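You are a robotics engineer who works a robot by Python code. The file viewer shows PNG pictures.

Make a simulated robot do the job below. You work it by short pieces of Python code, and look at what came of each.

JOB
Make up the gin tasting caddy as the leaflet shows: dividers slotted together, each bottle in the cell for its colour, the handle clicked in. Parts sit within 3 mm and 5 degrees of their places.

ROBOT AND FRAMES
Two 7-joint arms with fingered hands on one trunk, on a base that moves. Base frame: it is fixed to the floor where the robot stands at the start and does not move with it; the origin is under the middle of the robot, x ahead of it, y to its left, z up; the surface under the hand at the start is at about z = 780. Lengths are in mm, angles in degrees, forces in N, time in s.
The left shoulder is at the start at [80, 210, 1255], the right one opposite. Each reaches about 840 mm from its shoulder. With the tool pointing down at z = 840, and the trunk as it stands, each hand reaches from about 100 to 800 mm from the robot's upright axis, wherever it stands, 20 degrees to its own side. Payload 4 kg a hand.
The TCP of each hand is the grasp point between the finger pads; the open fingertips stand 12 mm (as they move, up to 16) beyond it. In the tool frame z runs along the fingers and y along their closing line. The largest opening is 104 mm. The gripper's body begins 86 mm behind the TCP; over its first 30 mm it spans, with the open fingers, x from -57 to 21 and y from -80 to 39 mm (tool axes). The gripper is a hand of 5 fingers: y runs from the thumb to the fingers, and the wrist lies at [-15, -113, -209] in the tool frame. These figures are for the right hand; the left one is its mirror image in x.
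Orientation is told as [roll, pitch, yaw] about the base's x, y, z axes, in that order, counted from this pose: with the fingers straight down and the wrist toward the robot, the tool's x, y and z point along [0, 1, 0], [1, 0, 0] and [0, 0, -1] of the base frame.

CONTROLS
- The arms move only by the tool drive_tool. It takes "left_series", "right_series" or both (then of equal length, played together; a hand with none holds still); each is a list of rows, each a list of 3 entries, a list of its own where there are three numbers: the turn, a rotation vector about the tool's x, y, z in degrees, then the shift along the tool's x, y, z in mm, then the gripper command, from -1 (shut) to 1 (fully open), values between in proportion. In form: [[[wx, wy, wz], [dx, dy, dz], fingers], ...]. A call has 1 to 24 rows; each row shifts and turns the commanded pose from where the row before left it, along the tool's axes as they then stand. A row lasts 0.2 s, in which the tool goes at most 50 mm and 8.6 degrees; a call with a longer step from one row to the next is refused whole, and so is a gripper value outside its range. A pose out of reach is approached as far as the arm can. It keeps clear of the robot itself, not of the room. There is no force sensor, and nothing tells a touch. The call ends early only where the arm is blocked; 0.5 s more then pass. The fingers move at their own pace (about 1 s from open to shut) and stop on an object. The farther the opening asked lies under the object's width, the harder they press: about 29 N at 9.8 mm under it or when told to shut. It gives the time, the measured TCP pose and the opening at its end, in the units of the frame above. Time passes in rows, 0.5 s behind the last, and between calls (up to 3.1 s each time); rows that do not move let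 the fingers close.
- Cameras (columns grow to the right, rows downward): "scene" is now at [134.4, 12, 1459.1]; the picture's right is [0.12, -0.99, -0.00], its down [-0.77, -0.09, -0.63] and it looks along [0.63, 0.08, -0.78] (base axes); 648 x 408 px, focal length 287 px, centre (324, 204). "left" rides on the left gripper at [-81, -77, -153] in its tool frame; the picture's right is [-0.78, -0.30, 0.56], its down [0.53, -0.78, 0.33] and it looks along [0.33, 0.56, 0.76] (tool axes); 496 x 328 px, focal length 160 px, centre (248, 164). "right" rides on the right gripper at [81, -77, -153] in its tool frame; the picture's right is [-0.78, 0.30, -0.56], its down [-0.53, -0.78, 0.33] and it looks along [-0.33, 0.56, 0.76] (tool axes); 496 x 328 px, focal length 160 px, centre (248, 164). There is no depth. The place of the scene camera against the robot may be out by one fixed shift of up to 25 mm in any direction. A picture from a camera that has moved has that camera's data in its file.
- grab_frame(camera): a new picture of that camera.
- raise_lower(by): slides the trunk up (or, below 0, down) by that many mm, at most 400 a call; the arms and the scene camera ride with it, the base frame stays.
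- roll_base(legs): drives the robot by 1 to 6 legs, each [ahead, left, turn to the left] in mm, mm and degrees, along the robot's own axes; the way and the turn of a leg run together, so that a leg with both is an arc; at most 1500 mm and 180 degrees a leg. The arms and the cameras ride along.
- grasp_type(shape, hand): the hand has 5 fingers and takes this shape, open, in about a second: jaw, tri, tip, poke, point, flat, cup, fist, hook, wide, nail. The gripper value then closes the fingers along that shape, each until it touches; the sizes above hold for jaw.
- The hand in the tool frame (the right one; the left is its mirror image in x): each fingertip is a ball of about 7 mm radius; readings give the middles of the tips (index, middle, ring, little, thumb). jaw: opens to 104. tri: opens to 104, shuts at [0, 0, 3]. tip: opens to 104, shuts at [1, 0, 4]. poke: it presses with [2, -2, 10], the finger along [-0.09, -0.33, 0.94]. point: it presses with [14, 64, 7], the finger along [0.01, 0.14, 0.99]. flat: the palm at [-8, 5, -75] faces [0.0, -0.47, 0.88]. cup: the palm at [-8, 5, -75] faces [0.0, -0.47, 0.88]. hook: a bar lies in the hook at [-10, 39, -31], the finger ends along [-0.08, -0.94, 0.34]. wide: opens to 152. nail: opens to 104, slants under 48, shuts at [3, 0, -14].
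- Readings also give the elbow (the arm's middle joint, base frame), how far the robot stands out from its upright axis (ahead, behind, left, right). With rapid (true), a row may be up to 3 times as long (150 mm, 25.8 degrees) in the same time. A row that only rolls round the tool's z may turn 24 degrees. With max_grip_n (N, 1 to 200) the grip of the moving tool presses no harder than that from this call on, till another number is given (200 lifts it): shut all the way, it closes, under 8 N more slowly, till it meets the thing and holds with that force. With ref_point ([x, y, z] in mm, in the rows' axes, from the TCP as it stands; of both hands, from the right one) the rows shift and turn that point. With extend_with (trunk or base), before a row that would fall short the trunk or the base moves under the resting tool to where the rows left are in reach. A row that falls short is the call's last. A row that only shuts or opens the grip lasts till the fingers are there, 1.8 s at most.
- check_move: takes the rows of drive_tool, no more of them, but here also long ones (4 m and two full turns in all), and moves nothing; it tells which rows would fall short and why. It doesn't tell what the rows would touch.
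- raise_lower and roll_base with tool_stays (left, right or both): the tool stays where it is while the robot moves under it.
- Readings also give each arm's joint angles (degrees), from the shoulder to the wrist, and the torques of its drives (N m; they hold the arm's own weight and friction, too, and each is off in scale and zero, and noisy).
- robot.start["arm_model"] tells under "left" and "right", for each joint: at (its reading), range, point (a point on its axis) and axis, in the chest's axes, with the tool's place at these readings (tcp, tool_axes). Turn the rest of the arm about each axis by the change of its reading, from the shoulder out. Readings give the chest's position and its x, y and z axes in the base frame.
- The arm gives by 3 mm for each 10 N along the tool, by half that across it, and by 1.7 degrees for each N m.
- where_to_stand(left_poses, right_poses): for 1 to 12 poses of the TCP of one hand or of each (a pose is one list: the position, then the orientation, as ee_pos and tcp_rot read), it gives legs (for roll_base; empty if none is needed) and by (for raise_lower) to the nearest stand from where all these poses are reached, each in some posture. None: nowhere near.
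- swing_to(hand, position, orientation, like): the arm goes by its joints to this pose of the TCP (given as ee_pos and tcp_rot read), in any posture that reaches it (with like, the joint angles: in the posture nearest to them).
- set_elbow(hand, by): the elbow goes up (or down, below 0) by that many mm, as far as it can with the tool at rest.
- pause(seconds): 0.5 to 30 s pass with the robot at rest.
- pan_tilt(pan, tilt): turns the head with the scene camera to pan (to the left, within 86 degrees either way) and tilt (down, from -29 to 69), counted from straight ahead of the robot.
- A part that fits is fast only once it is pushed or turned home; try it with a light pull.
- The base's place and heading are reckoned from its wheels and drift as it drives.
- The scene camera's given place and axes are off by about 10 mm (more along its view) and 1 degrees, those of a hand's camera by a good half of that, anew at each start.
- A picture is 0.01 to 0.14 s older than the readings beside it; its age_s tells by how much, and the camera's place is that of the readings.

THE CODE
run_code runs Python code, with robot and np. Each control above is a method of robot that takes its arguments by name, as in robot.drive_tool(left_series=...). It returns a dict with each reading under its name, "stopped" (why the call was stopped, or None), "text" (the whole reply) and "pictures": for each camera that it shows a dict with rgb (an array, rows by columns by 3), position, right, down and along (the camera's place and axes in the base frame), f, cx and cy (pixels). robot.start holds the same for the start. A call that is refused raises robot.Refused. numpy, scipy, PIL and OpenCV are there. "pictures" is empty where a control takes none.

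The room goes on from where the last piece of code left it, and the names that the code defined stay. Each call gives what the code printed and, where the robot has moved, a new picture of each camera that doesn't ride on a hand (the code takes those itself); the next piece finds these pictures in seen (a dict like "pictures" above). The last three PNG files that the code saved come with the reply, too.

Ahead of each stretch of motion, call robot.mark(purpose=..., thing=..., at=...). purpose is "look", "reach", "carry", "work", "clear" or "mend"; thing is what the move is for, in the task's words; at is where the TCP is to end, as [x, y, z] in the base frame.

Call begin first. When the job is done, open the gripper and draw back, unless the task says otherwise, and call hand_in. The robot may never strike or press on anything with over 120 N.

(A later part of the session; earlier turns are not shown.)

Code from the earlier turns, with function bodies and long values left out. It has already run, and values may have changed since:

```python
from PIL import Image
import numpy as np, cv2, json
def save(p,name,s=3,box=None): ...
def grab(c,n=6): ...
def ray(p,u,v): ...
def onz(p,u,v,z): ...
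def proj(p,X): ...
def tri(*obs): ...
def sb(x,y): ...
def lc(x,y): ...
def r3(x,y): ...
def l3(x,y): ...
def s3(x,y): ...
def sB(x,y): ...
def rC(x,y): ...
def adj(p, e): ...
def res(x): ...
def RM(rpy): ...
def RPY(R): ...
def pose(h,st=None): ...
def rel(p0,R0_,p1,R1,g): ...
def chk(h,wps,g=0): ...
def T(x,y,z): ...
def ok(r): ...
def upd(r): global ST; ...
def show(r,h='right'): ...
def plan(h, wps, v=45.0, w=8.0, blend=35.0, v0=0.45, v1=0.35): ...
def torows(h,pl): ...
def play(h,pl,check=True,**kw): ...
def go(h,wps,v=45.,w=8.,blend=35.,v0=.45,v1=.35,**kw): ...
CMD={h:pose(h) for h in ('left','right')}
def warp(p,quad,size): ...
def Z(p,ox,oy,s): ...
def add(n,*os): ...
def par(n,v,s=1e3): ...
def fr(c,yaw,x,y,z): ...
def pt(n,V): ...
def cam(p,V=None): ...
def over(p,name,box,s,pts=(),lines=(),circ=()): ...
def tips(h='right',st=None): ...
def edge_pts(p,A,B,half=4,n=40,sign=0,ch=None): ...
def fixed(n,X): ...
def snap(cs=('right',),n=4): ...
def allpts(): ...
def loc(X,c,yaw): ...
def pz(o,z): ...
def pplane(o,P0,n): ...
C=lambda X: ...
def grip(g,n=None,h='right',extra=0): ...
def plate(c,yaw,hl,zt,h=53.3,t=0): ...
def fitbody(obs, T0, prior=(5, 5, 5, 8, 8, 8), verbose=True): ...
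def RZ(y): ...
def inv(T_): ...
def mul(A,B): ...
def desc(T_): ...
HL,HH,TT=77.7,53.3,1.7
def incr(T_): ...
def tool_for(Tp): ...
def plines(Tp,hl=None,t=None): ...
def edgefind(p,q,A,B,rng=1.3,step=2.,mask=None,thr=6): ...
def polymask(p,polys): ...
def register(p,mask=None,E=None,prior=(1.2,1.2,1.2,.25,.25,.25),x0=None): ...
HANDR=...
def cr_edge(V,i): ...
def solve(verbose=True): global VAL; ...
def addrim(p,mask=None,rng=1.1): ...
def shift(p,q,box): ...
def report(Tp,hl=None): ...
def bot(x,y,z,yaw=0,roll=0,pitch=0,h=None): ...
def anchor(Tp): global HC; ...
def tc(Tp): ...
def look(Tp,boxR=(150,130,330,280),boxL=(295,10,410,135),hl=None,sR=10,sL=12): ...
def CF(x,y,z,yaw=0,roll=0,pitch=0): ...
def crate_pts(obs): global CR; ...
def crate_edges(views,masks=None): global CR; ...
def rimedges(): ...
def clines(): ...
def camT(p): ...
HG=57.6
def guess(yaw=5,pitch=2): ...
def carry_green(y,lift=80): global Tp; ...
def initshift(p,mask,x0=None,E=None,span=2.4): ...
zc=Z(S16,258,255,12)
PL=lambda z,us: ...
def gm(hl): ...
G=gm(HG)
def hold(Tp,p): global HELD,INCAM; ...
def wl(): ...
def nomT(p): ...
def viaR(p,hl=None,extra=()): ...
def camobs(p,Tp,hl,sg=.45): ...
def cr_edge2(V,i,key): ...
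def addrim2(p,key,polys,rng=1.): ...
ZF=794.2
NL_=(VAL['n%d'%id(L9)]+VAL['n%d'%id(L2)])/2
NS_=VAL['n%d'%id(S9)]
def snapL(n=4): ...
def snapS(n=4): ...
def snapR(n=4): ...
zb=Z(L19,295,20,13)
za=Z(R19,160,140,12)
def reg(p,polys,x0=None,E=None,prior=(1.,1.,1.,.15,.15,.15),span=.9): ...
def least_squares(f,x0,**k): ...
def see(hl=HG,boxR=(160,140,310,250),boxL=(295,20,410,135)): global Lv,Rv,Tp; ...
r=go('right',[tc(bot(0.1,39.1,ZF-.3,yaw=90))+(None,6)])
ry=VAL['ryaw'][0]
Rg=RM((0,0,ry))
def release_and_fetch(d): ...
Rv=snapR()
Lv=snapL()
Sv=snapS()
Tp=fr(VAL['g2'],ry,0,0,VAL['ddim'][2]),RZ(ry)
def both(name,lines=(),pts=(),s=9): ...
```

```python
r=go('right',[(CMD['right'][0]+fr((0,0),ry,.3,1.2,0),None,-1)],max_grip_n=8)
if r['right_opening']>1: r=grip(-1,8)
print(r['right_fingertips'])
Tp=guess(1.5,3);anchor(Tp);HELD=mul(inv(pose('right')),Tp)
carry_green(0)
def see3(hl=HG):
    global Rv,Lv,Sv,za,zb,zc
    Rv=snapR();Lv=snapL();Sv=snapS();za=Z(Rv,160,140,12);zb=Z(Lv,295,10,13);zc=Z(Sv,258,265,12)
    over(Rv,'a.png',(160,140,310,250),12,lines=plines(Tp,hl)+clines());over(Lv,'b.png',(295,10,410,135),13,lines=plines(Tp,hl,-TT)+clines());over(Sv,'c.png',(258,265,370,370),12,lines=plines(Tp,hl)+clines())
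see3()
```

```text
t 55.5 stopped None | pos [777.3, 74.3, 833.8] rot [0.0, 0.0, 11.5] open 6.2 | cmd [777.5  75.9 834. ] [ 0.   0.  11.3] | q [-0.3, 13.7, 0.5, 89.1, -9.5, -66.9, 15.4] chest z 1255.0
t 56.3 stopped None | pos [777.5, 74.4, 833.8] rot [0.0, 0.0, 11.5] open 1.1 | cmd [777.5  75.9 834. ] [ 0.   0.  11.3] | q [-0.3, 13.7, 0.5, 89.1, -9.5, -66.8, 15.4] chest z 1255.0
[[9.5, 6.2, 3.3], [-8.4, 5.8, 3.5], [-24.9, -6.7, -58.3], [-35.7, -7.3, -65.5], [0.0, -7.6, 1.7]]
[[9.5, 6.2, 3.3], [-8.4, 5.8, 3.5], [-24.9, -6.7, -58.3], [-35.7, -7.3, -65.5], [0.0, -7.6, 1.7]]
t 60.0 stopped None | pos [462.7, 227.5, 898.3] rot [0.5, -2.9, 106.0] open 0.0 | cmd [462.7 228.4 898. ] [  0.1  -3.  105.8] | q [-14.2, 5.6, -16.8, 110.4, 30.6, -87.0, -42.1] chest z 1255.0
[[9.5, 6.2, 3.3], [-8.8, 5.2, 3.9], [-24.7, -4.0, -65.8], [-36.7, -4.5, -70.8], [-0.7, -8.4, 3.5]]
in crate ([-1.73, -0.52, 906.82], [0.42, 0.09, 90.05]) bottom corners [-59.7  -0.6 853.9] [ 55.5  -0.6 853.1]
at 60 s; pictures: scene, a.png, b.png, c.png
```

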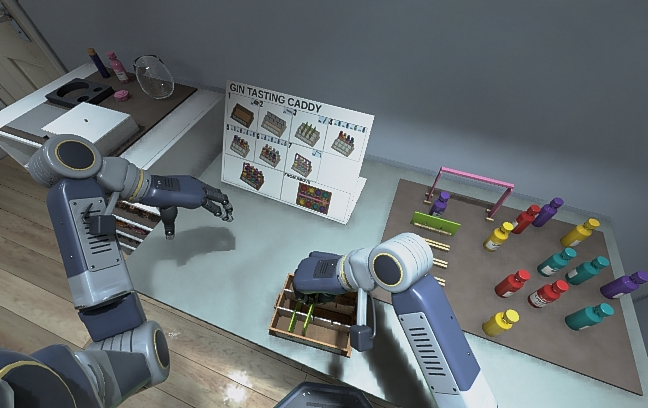

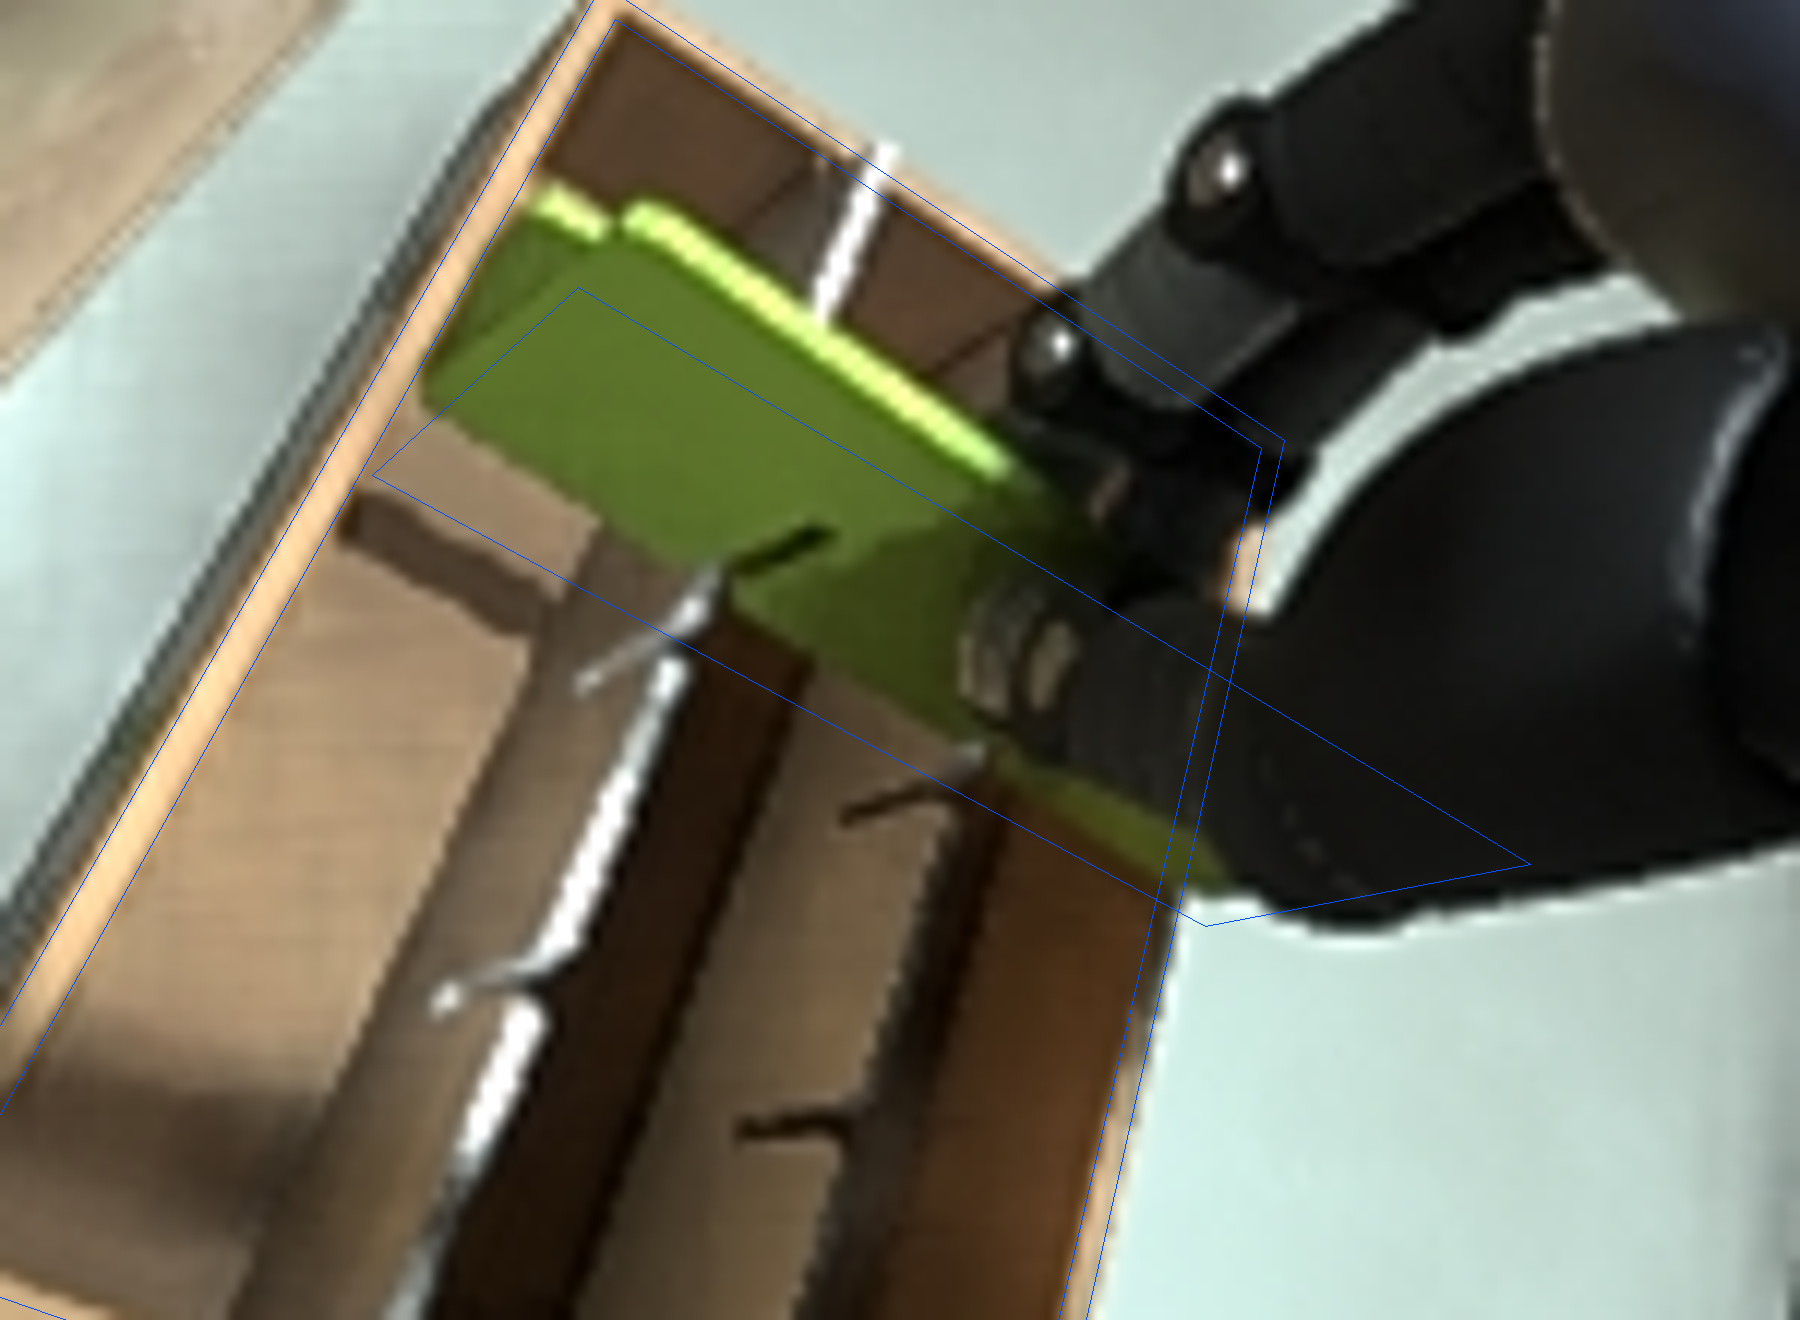

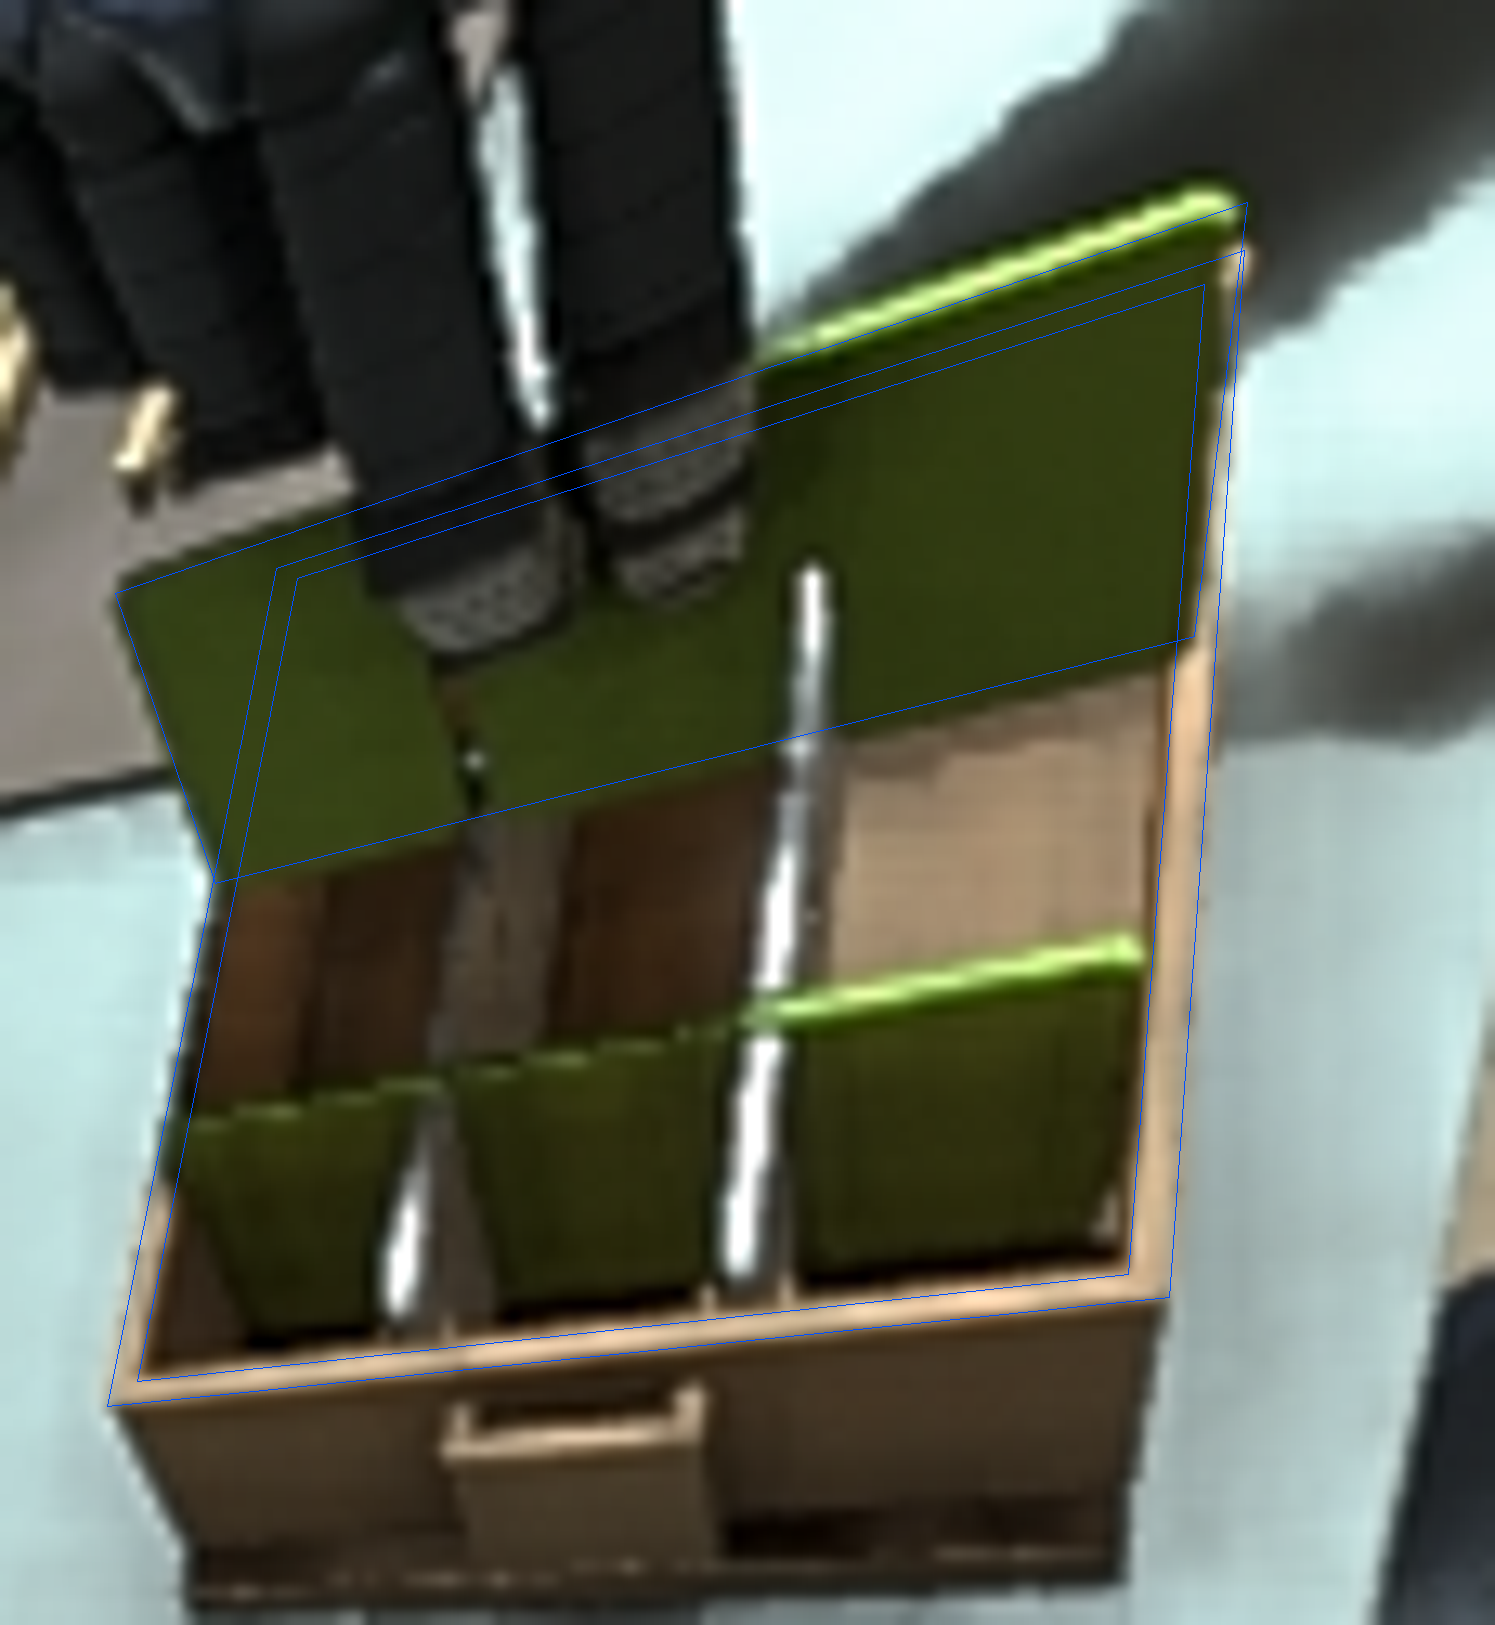

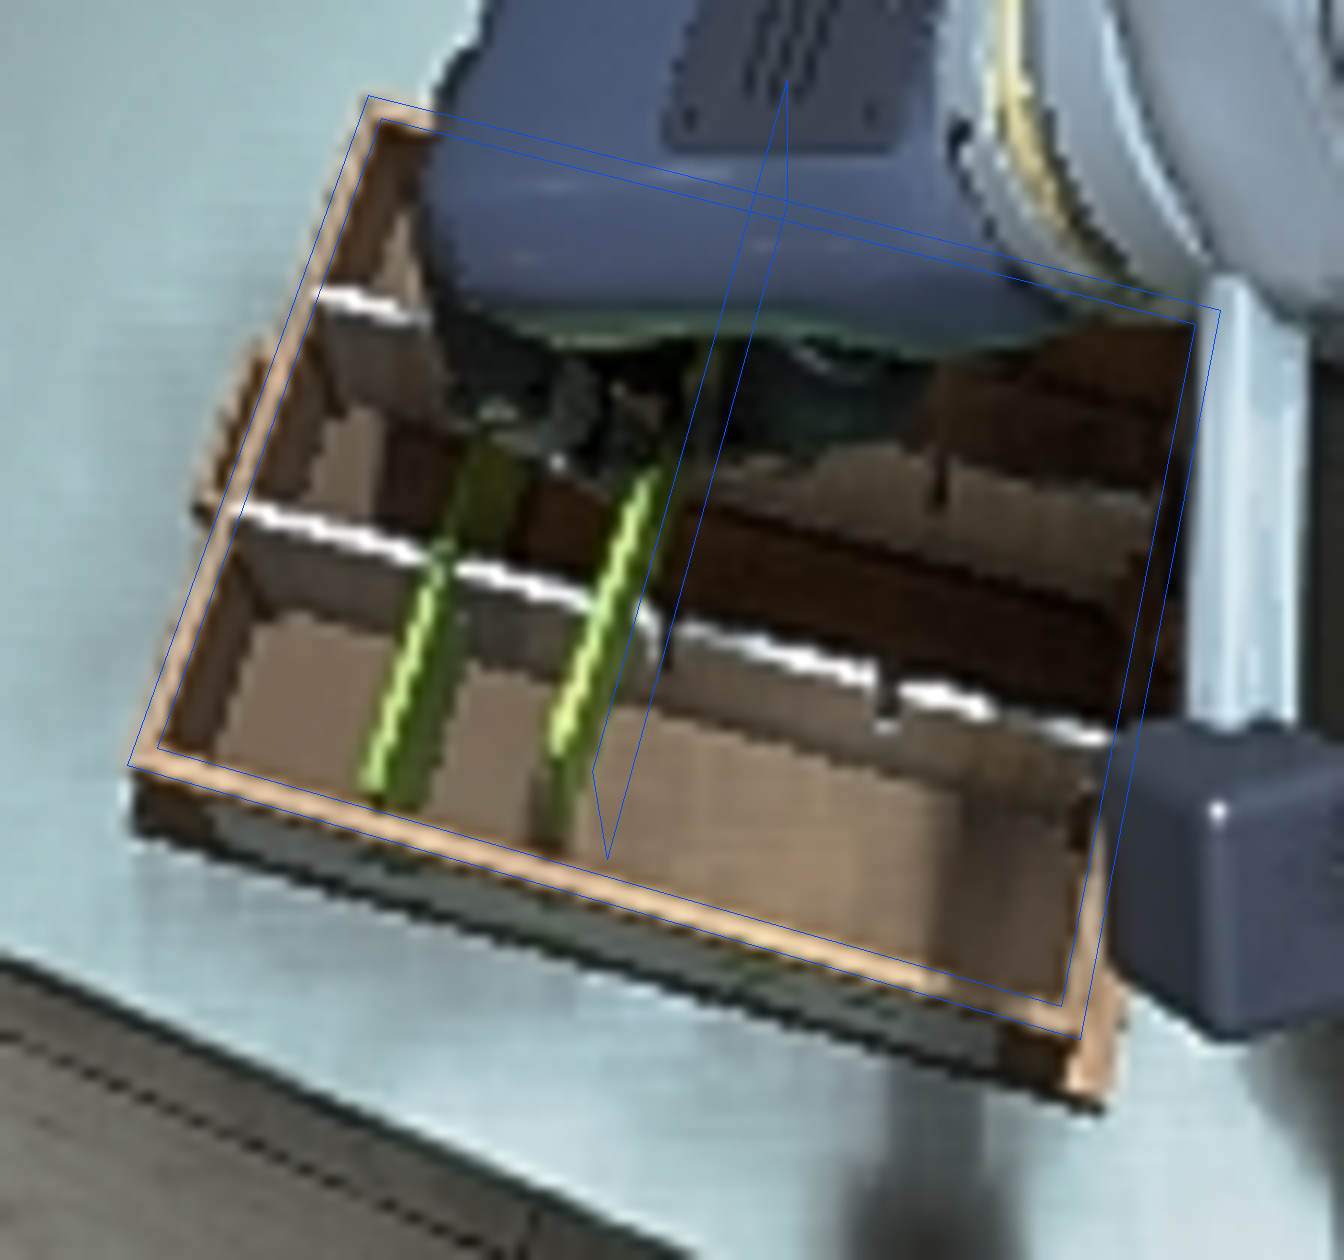

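```python
reg(Rv,[HANDR,PL(za,[(640,200),(420,400),(1230,895),(1550,830)])]);reg(Lv,[PL(zb,[(0,0),(750,0),(760,340),(1240,190),(1180,660),(210,895),(110,590),(0,400)])],NL_)
reg(Sv,[PL(zc,[(470,0),(1344,0),(1344,1050),(1110,1000),(1150,330),(430,330)])],NS_)
ob=[(za(632,207),(0,HG,0)),(za(420,402),(-TT,HG,-HH),.5),(za(825,535),(-TT,20,-27),.9),(za(990,462),G['TOP']),(za(600,520),G['BN']),(za(850,678),G['BN']),(za(1200,888),G['BN']),
(zb(1232,203),(0,HG,0)),(zb(800,345),G['TOP']),(zb(1175,660),(TT,HG,-HH),.7),(zb(900,733),G['BF']),(zb(650,800),G['BF']),(zb(300,880),G['BF']),(zb(213,897),(TT,-HG,-HH),.7),(zb(113,583),(0,-HG,0)),(zb(812,600),G['SN']),(zb(468,750),G['SF']),
(zc(557,757),(0,HG,0)),(zc(648,480),G['TOP']),(zc(570,828),(-TT,HG,-HH),.8)]
Tp=fitbody(ob,Tp,prior=(8,8,8,10,10,10));report(Tp,HG);hold(Tp,Rv)
def dip(y):
    robot.mark(purpose='work',thing='cross divider',at=list(map(float,tc(bot(0,y,ZF,yaw=90))[0])))
    r=go('right',[tc(bot(-1.8,y,850.5,yaw=90,roll=2))+(None,5),tc(bot(-1.8,y,837,yaw=90,roll=2.5))+(None,5),tc(bot(.6,y,836.7,yaw=90,roll=2.3))+(None,2)],w=3.5,blend=.7);print(r['right_fingertips'])
dip(-.3);see(boxL=(295,10,410,135))
```

```text
reg [-0.2, 2.22, 0.2, 0.13, -0.12, -0.01] [(19, -0.0), (38, -0.03), (55, -0.1), (20, 0.1), (32, -0.1), (45, 0.07), (60, 0.0), (2, -0.2)]
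reg [0.19, 0.21, 0.06, -0.04, 0.0, 0.02] [(7, 0.0), (21, 0.02), (38, 0.21), (16, -0.04), (21, 0.22), (41, -0.19)]
reg [0.01, 0.22, 0.14, -0.06, 0.03, 0.01] [(2, 0.04), (5, -0.2), (39, -0.1), (25, 0.01), (1, -0.11), (41, 0.1), (16, 0.01)]
res [-0.5  1.1 -1.2 -0.4 -0.4 -0.4  0.   0.6  1.  -0.5  0.4 -0.1  0.9  1.8  0.5  0.1 -1.4 -0.9  0.  -0.2 -0.2  0.1 -1.4 -1.1 -0.  -1.1  0.3 -0.4  1.9] 
sd [0.3, 0.2, 0.26, 0.28, 0.42, 0.29]
in crate ([-0.78, 1.25, 907.29], [1.6, -2.83, 87.75]) bottom corners [-59.7   6.1 855.7] [ 55.4   1.8 852.5]
in tool ([0.32, -0.9, 8.99], [1.06, 0.06, -0.77])
t 61.5 stopped None | pos [465.1, 226.4, 880.5] rot [0.7, -0.4, 107.8] open 0.0 | cmd [466.5 227.5 880.6] [  0.8  -0.2 108. ] | q [-14.3, 6.4, -17.2, 106.9, 30.0, -87.3, -44.0] chest z 1255.0
[[8.4, 6.0, 3.0], [-8.8, 5.2, 3.9], [-24.7, -4.0, -65.8], [-36.7, -4.5, -70.8], [0.4, -7.2, 1.9]]
reg [0.8, 1.22, -0.05, 0.18, 0.01, -0.02] [(17, -0.15), (36, -0.02), (52, -0.01), (21, 0.13), (31, -0.05), (48, 0.08), (63, 0.09), (5, -0.36)]
in crate ([1.26, -0.26, 889.41], [1.93, -0.29, 89.54]) bottom corners [-58.1   0.5 838.1] [ 57.   -0.4 834.2]
at 62 s; pictures: scene, a.png, b.png
```

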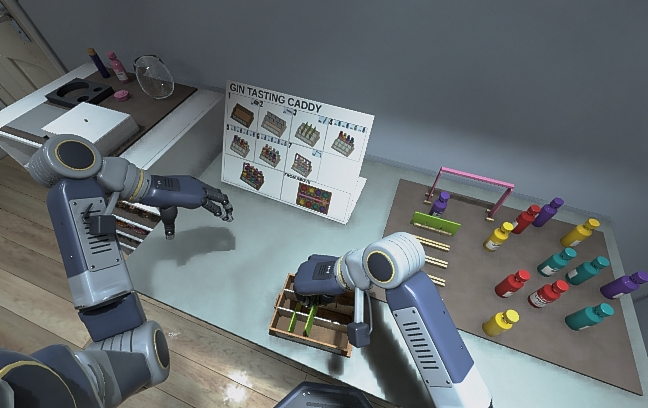

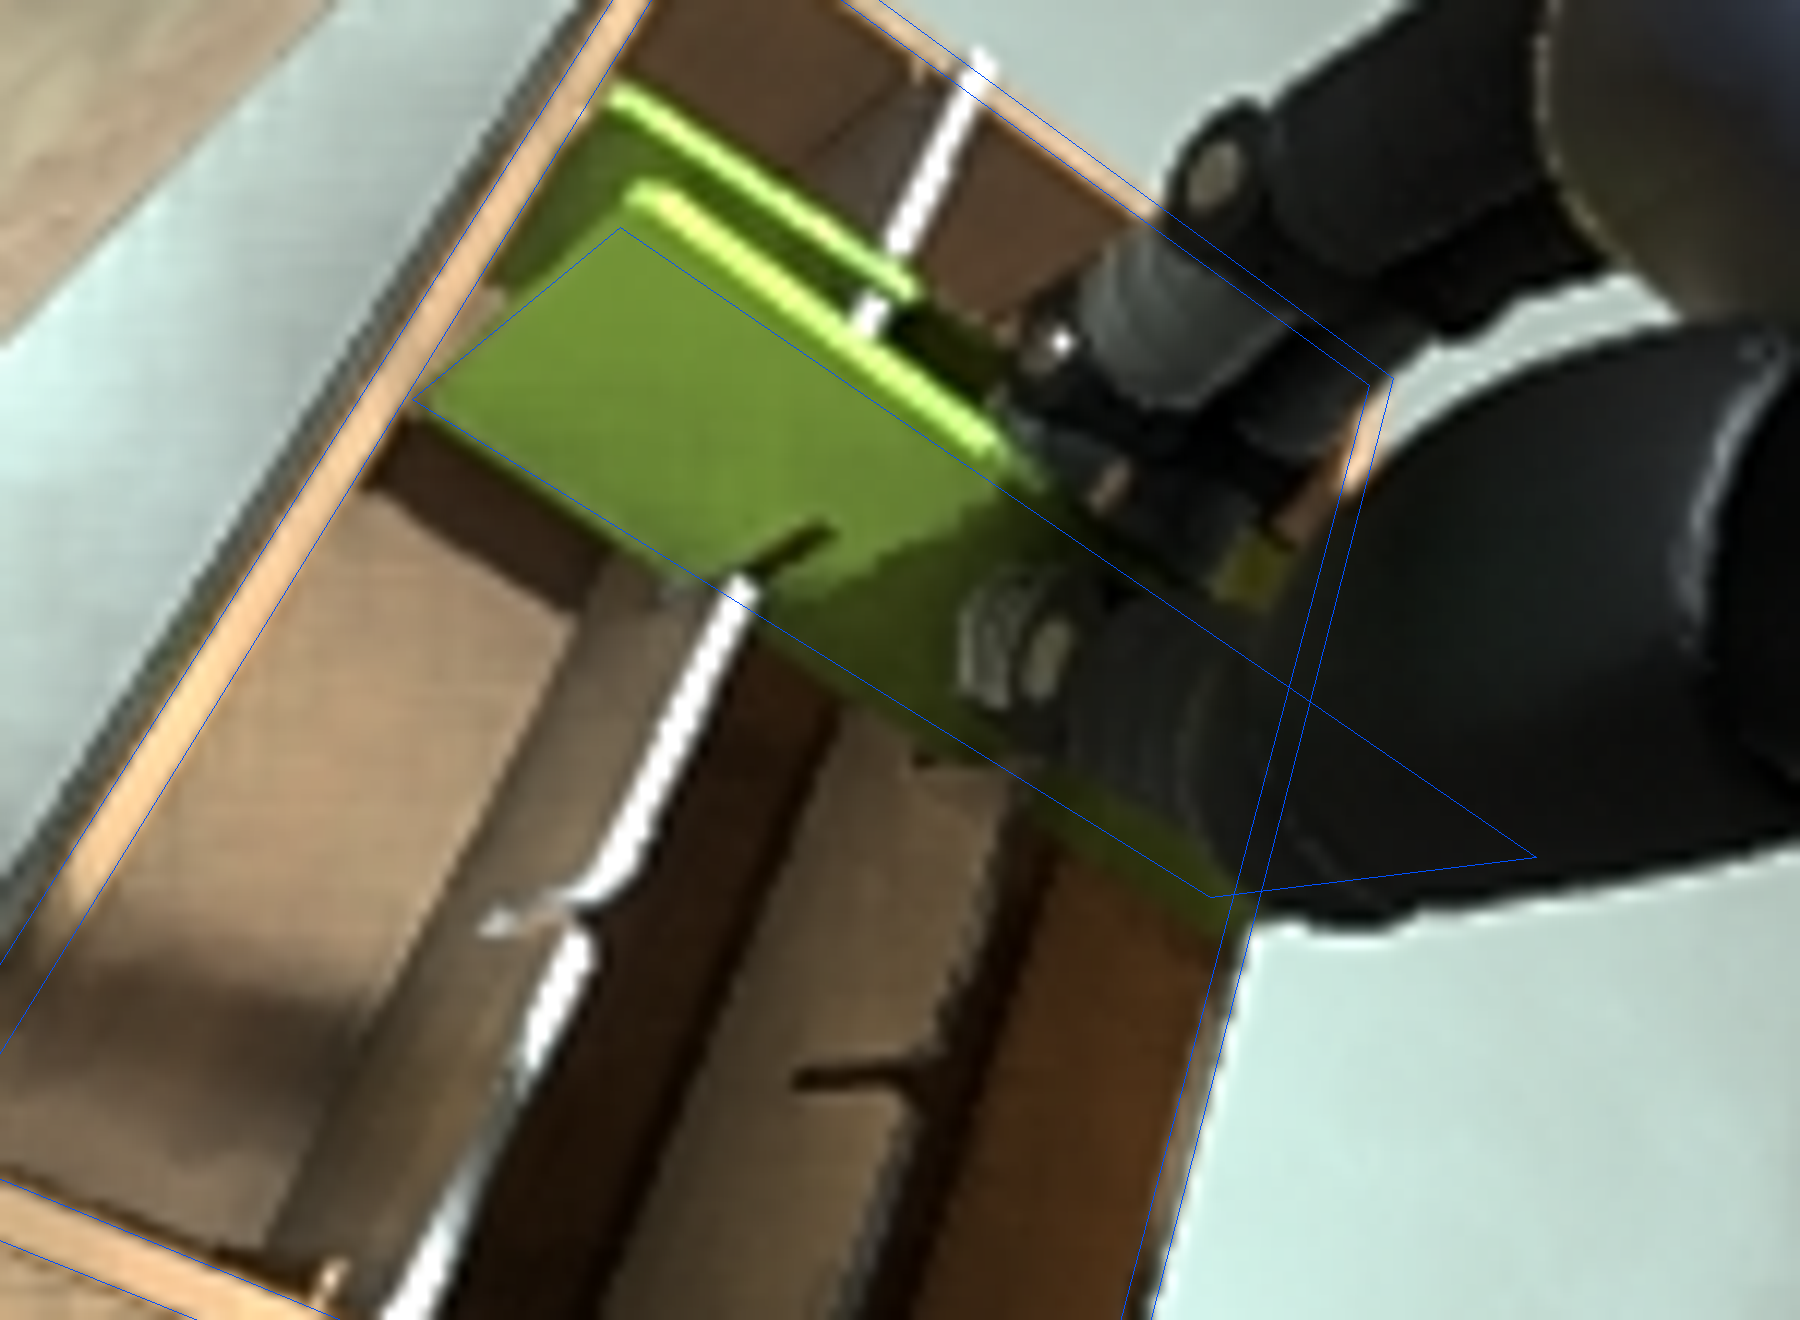

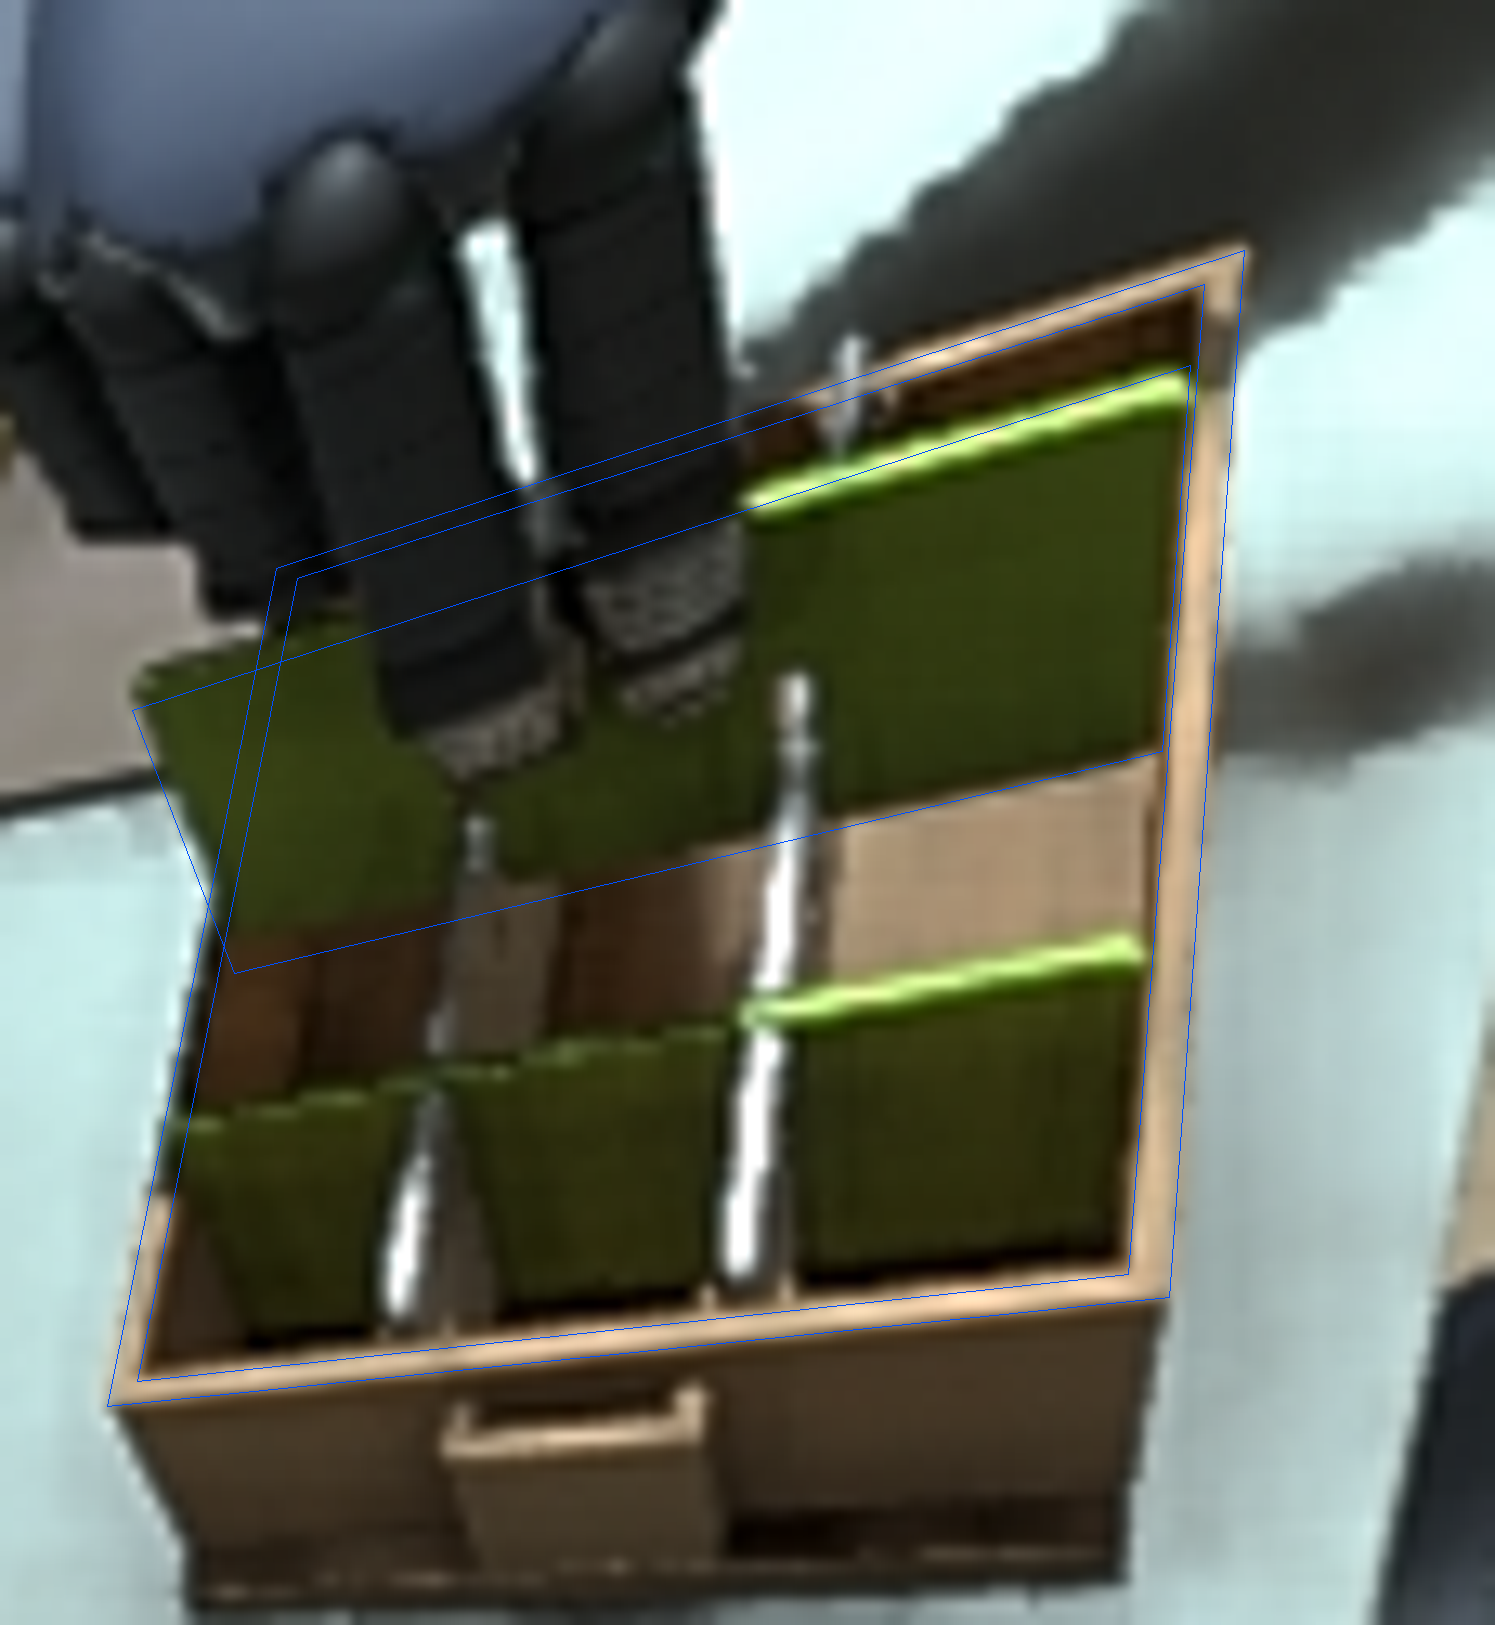

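```python
za=Z(Rv,160,140,12);zb=Z(Lv,295,10,13)
reg(Lv,[PL(zb,[(0,0),(750,0),(750,490),(1190,375),(1160,755),(225,945),(130,680),(0,500)])],NL_)
ob=[(za(637,185),(0,HG,0)),(za(415,410),(-TT,HG,-HH),.5),(za(825,528),(-TT,20,-27),.9),(za(985,437),G['TOP']),(za(600,540),G['BN']),(za(850,700),G['BN']),(za(1190,925),G['BN']),
(zb(1188,383),(0,HG,0)),(zb(765,503),G['TOP']),(zb(1160,748),(TT,HG,-HH),.6),(zb(900,808),G['BF']),(zb(650,860),G['BF']),(zb(300,930),G['BF']),(zb(222,943),(TT,-HG,-HH),.7),(zb(130,678),(0,-HG,0)),(zb(796,700),G['SN']),(zb(478,830),G['SF'])]
Tp=fitbody(ob,Tp,prior=(8,8,8,10,10,10));report(Tp,HG);hold(Tp,Rv)
```

```text
reg [0.08, 0.41, -0.09, -0.03, 0.01, 0.01] [(7, 0.01), (15, 0.29), (21, -0.01), (38, 0.2), (15, 0.01), (17, -0.21), (30, 0.09), (41, -0.19)]
res [ 0.2  0.1 -0.5 -0.1 -0.5  0.4 -0.5  1.   0.1  0.2  0.6 -0.1  0.2 -0.8  0.7 -0.6 -0.9 -0.7  1.2 -0.4  1.   1.1 -0.5 -1. ] 
sd [0.33, 0.23, 0.28, 0.31, 0.45, 0.29]
in crate ([0.91, 0.87, 889.38], [0.73, 4.0, 87.33]) bottom corners [-57.5  -0.1 836.9] [ 57.6  -5.5 835.5]
in tool ([1.29, -0.6, 8.88], [0.01, 4.36, -3.05])
at 62 s; pictures: none, as the robot has not moved
```

```python
r=go('right',[tc(bot(.2,-1.2,832,yaw=89.3,roll=.4,pitch=1.5))+(None,3),tc(bot(0.1,-.3,825,yaw=90))+(None,4),tc(bot(0.1,-.3,813,yaw=90))+(None,5)],w=2.5,blend=1);print(r['right_fingertips'])
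see(boxL=(295,10,410,135))
```

```text
t 63.2 stopped None | pos [464.8, 225.5, 863.5] rot [-0.1, -4.5, 110.9] open 0.8 | cmd [466.1 226.8 857.6] [ -0.1  -4.1 110.8] | q [-12.4, 3.1, -15.7, 104.4, 34.6, -82.6, -53.2] chest z 1254.5
[[7.8, 7.4, 3.5], [-8.9, 5.0, 3.7], [-24.7, -4.0, -65.8], [-36.7, -4.5, -70.8], [0.4, -7.2, 1.9]]
reg [-0.58, 0.35, -1.31, 0.15, -0.05, 0.08] [(21, -0.08), (42, -0.11), (49, -0.01), (19, 0.09), (35, 0.02), (53, 0.08), (60, 0.09), (3, -0.21)]
in crate ([-1.0, 0.4, 871.38], [0.17, -0.16, 90.32]) bottom corners [-58.8   0.2 818.2] [ 56.4   0.9 817.9]
at 63 s; pictures: scene, a.png, b.png
```

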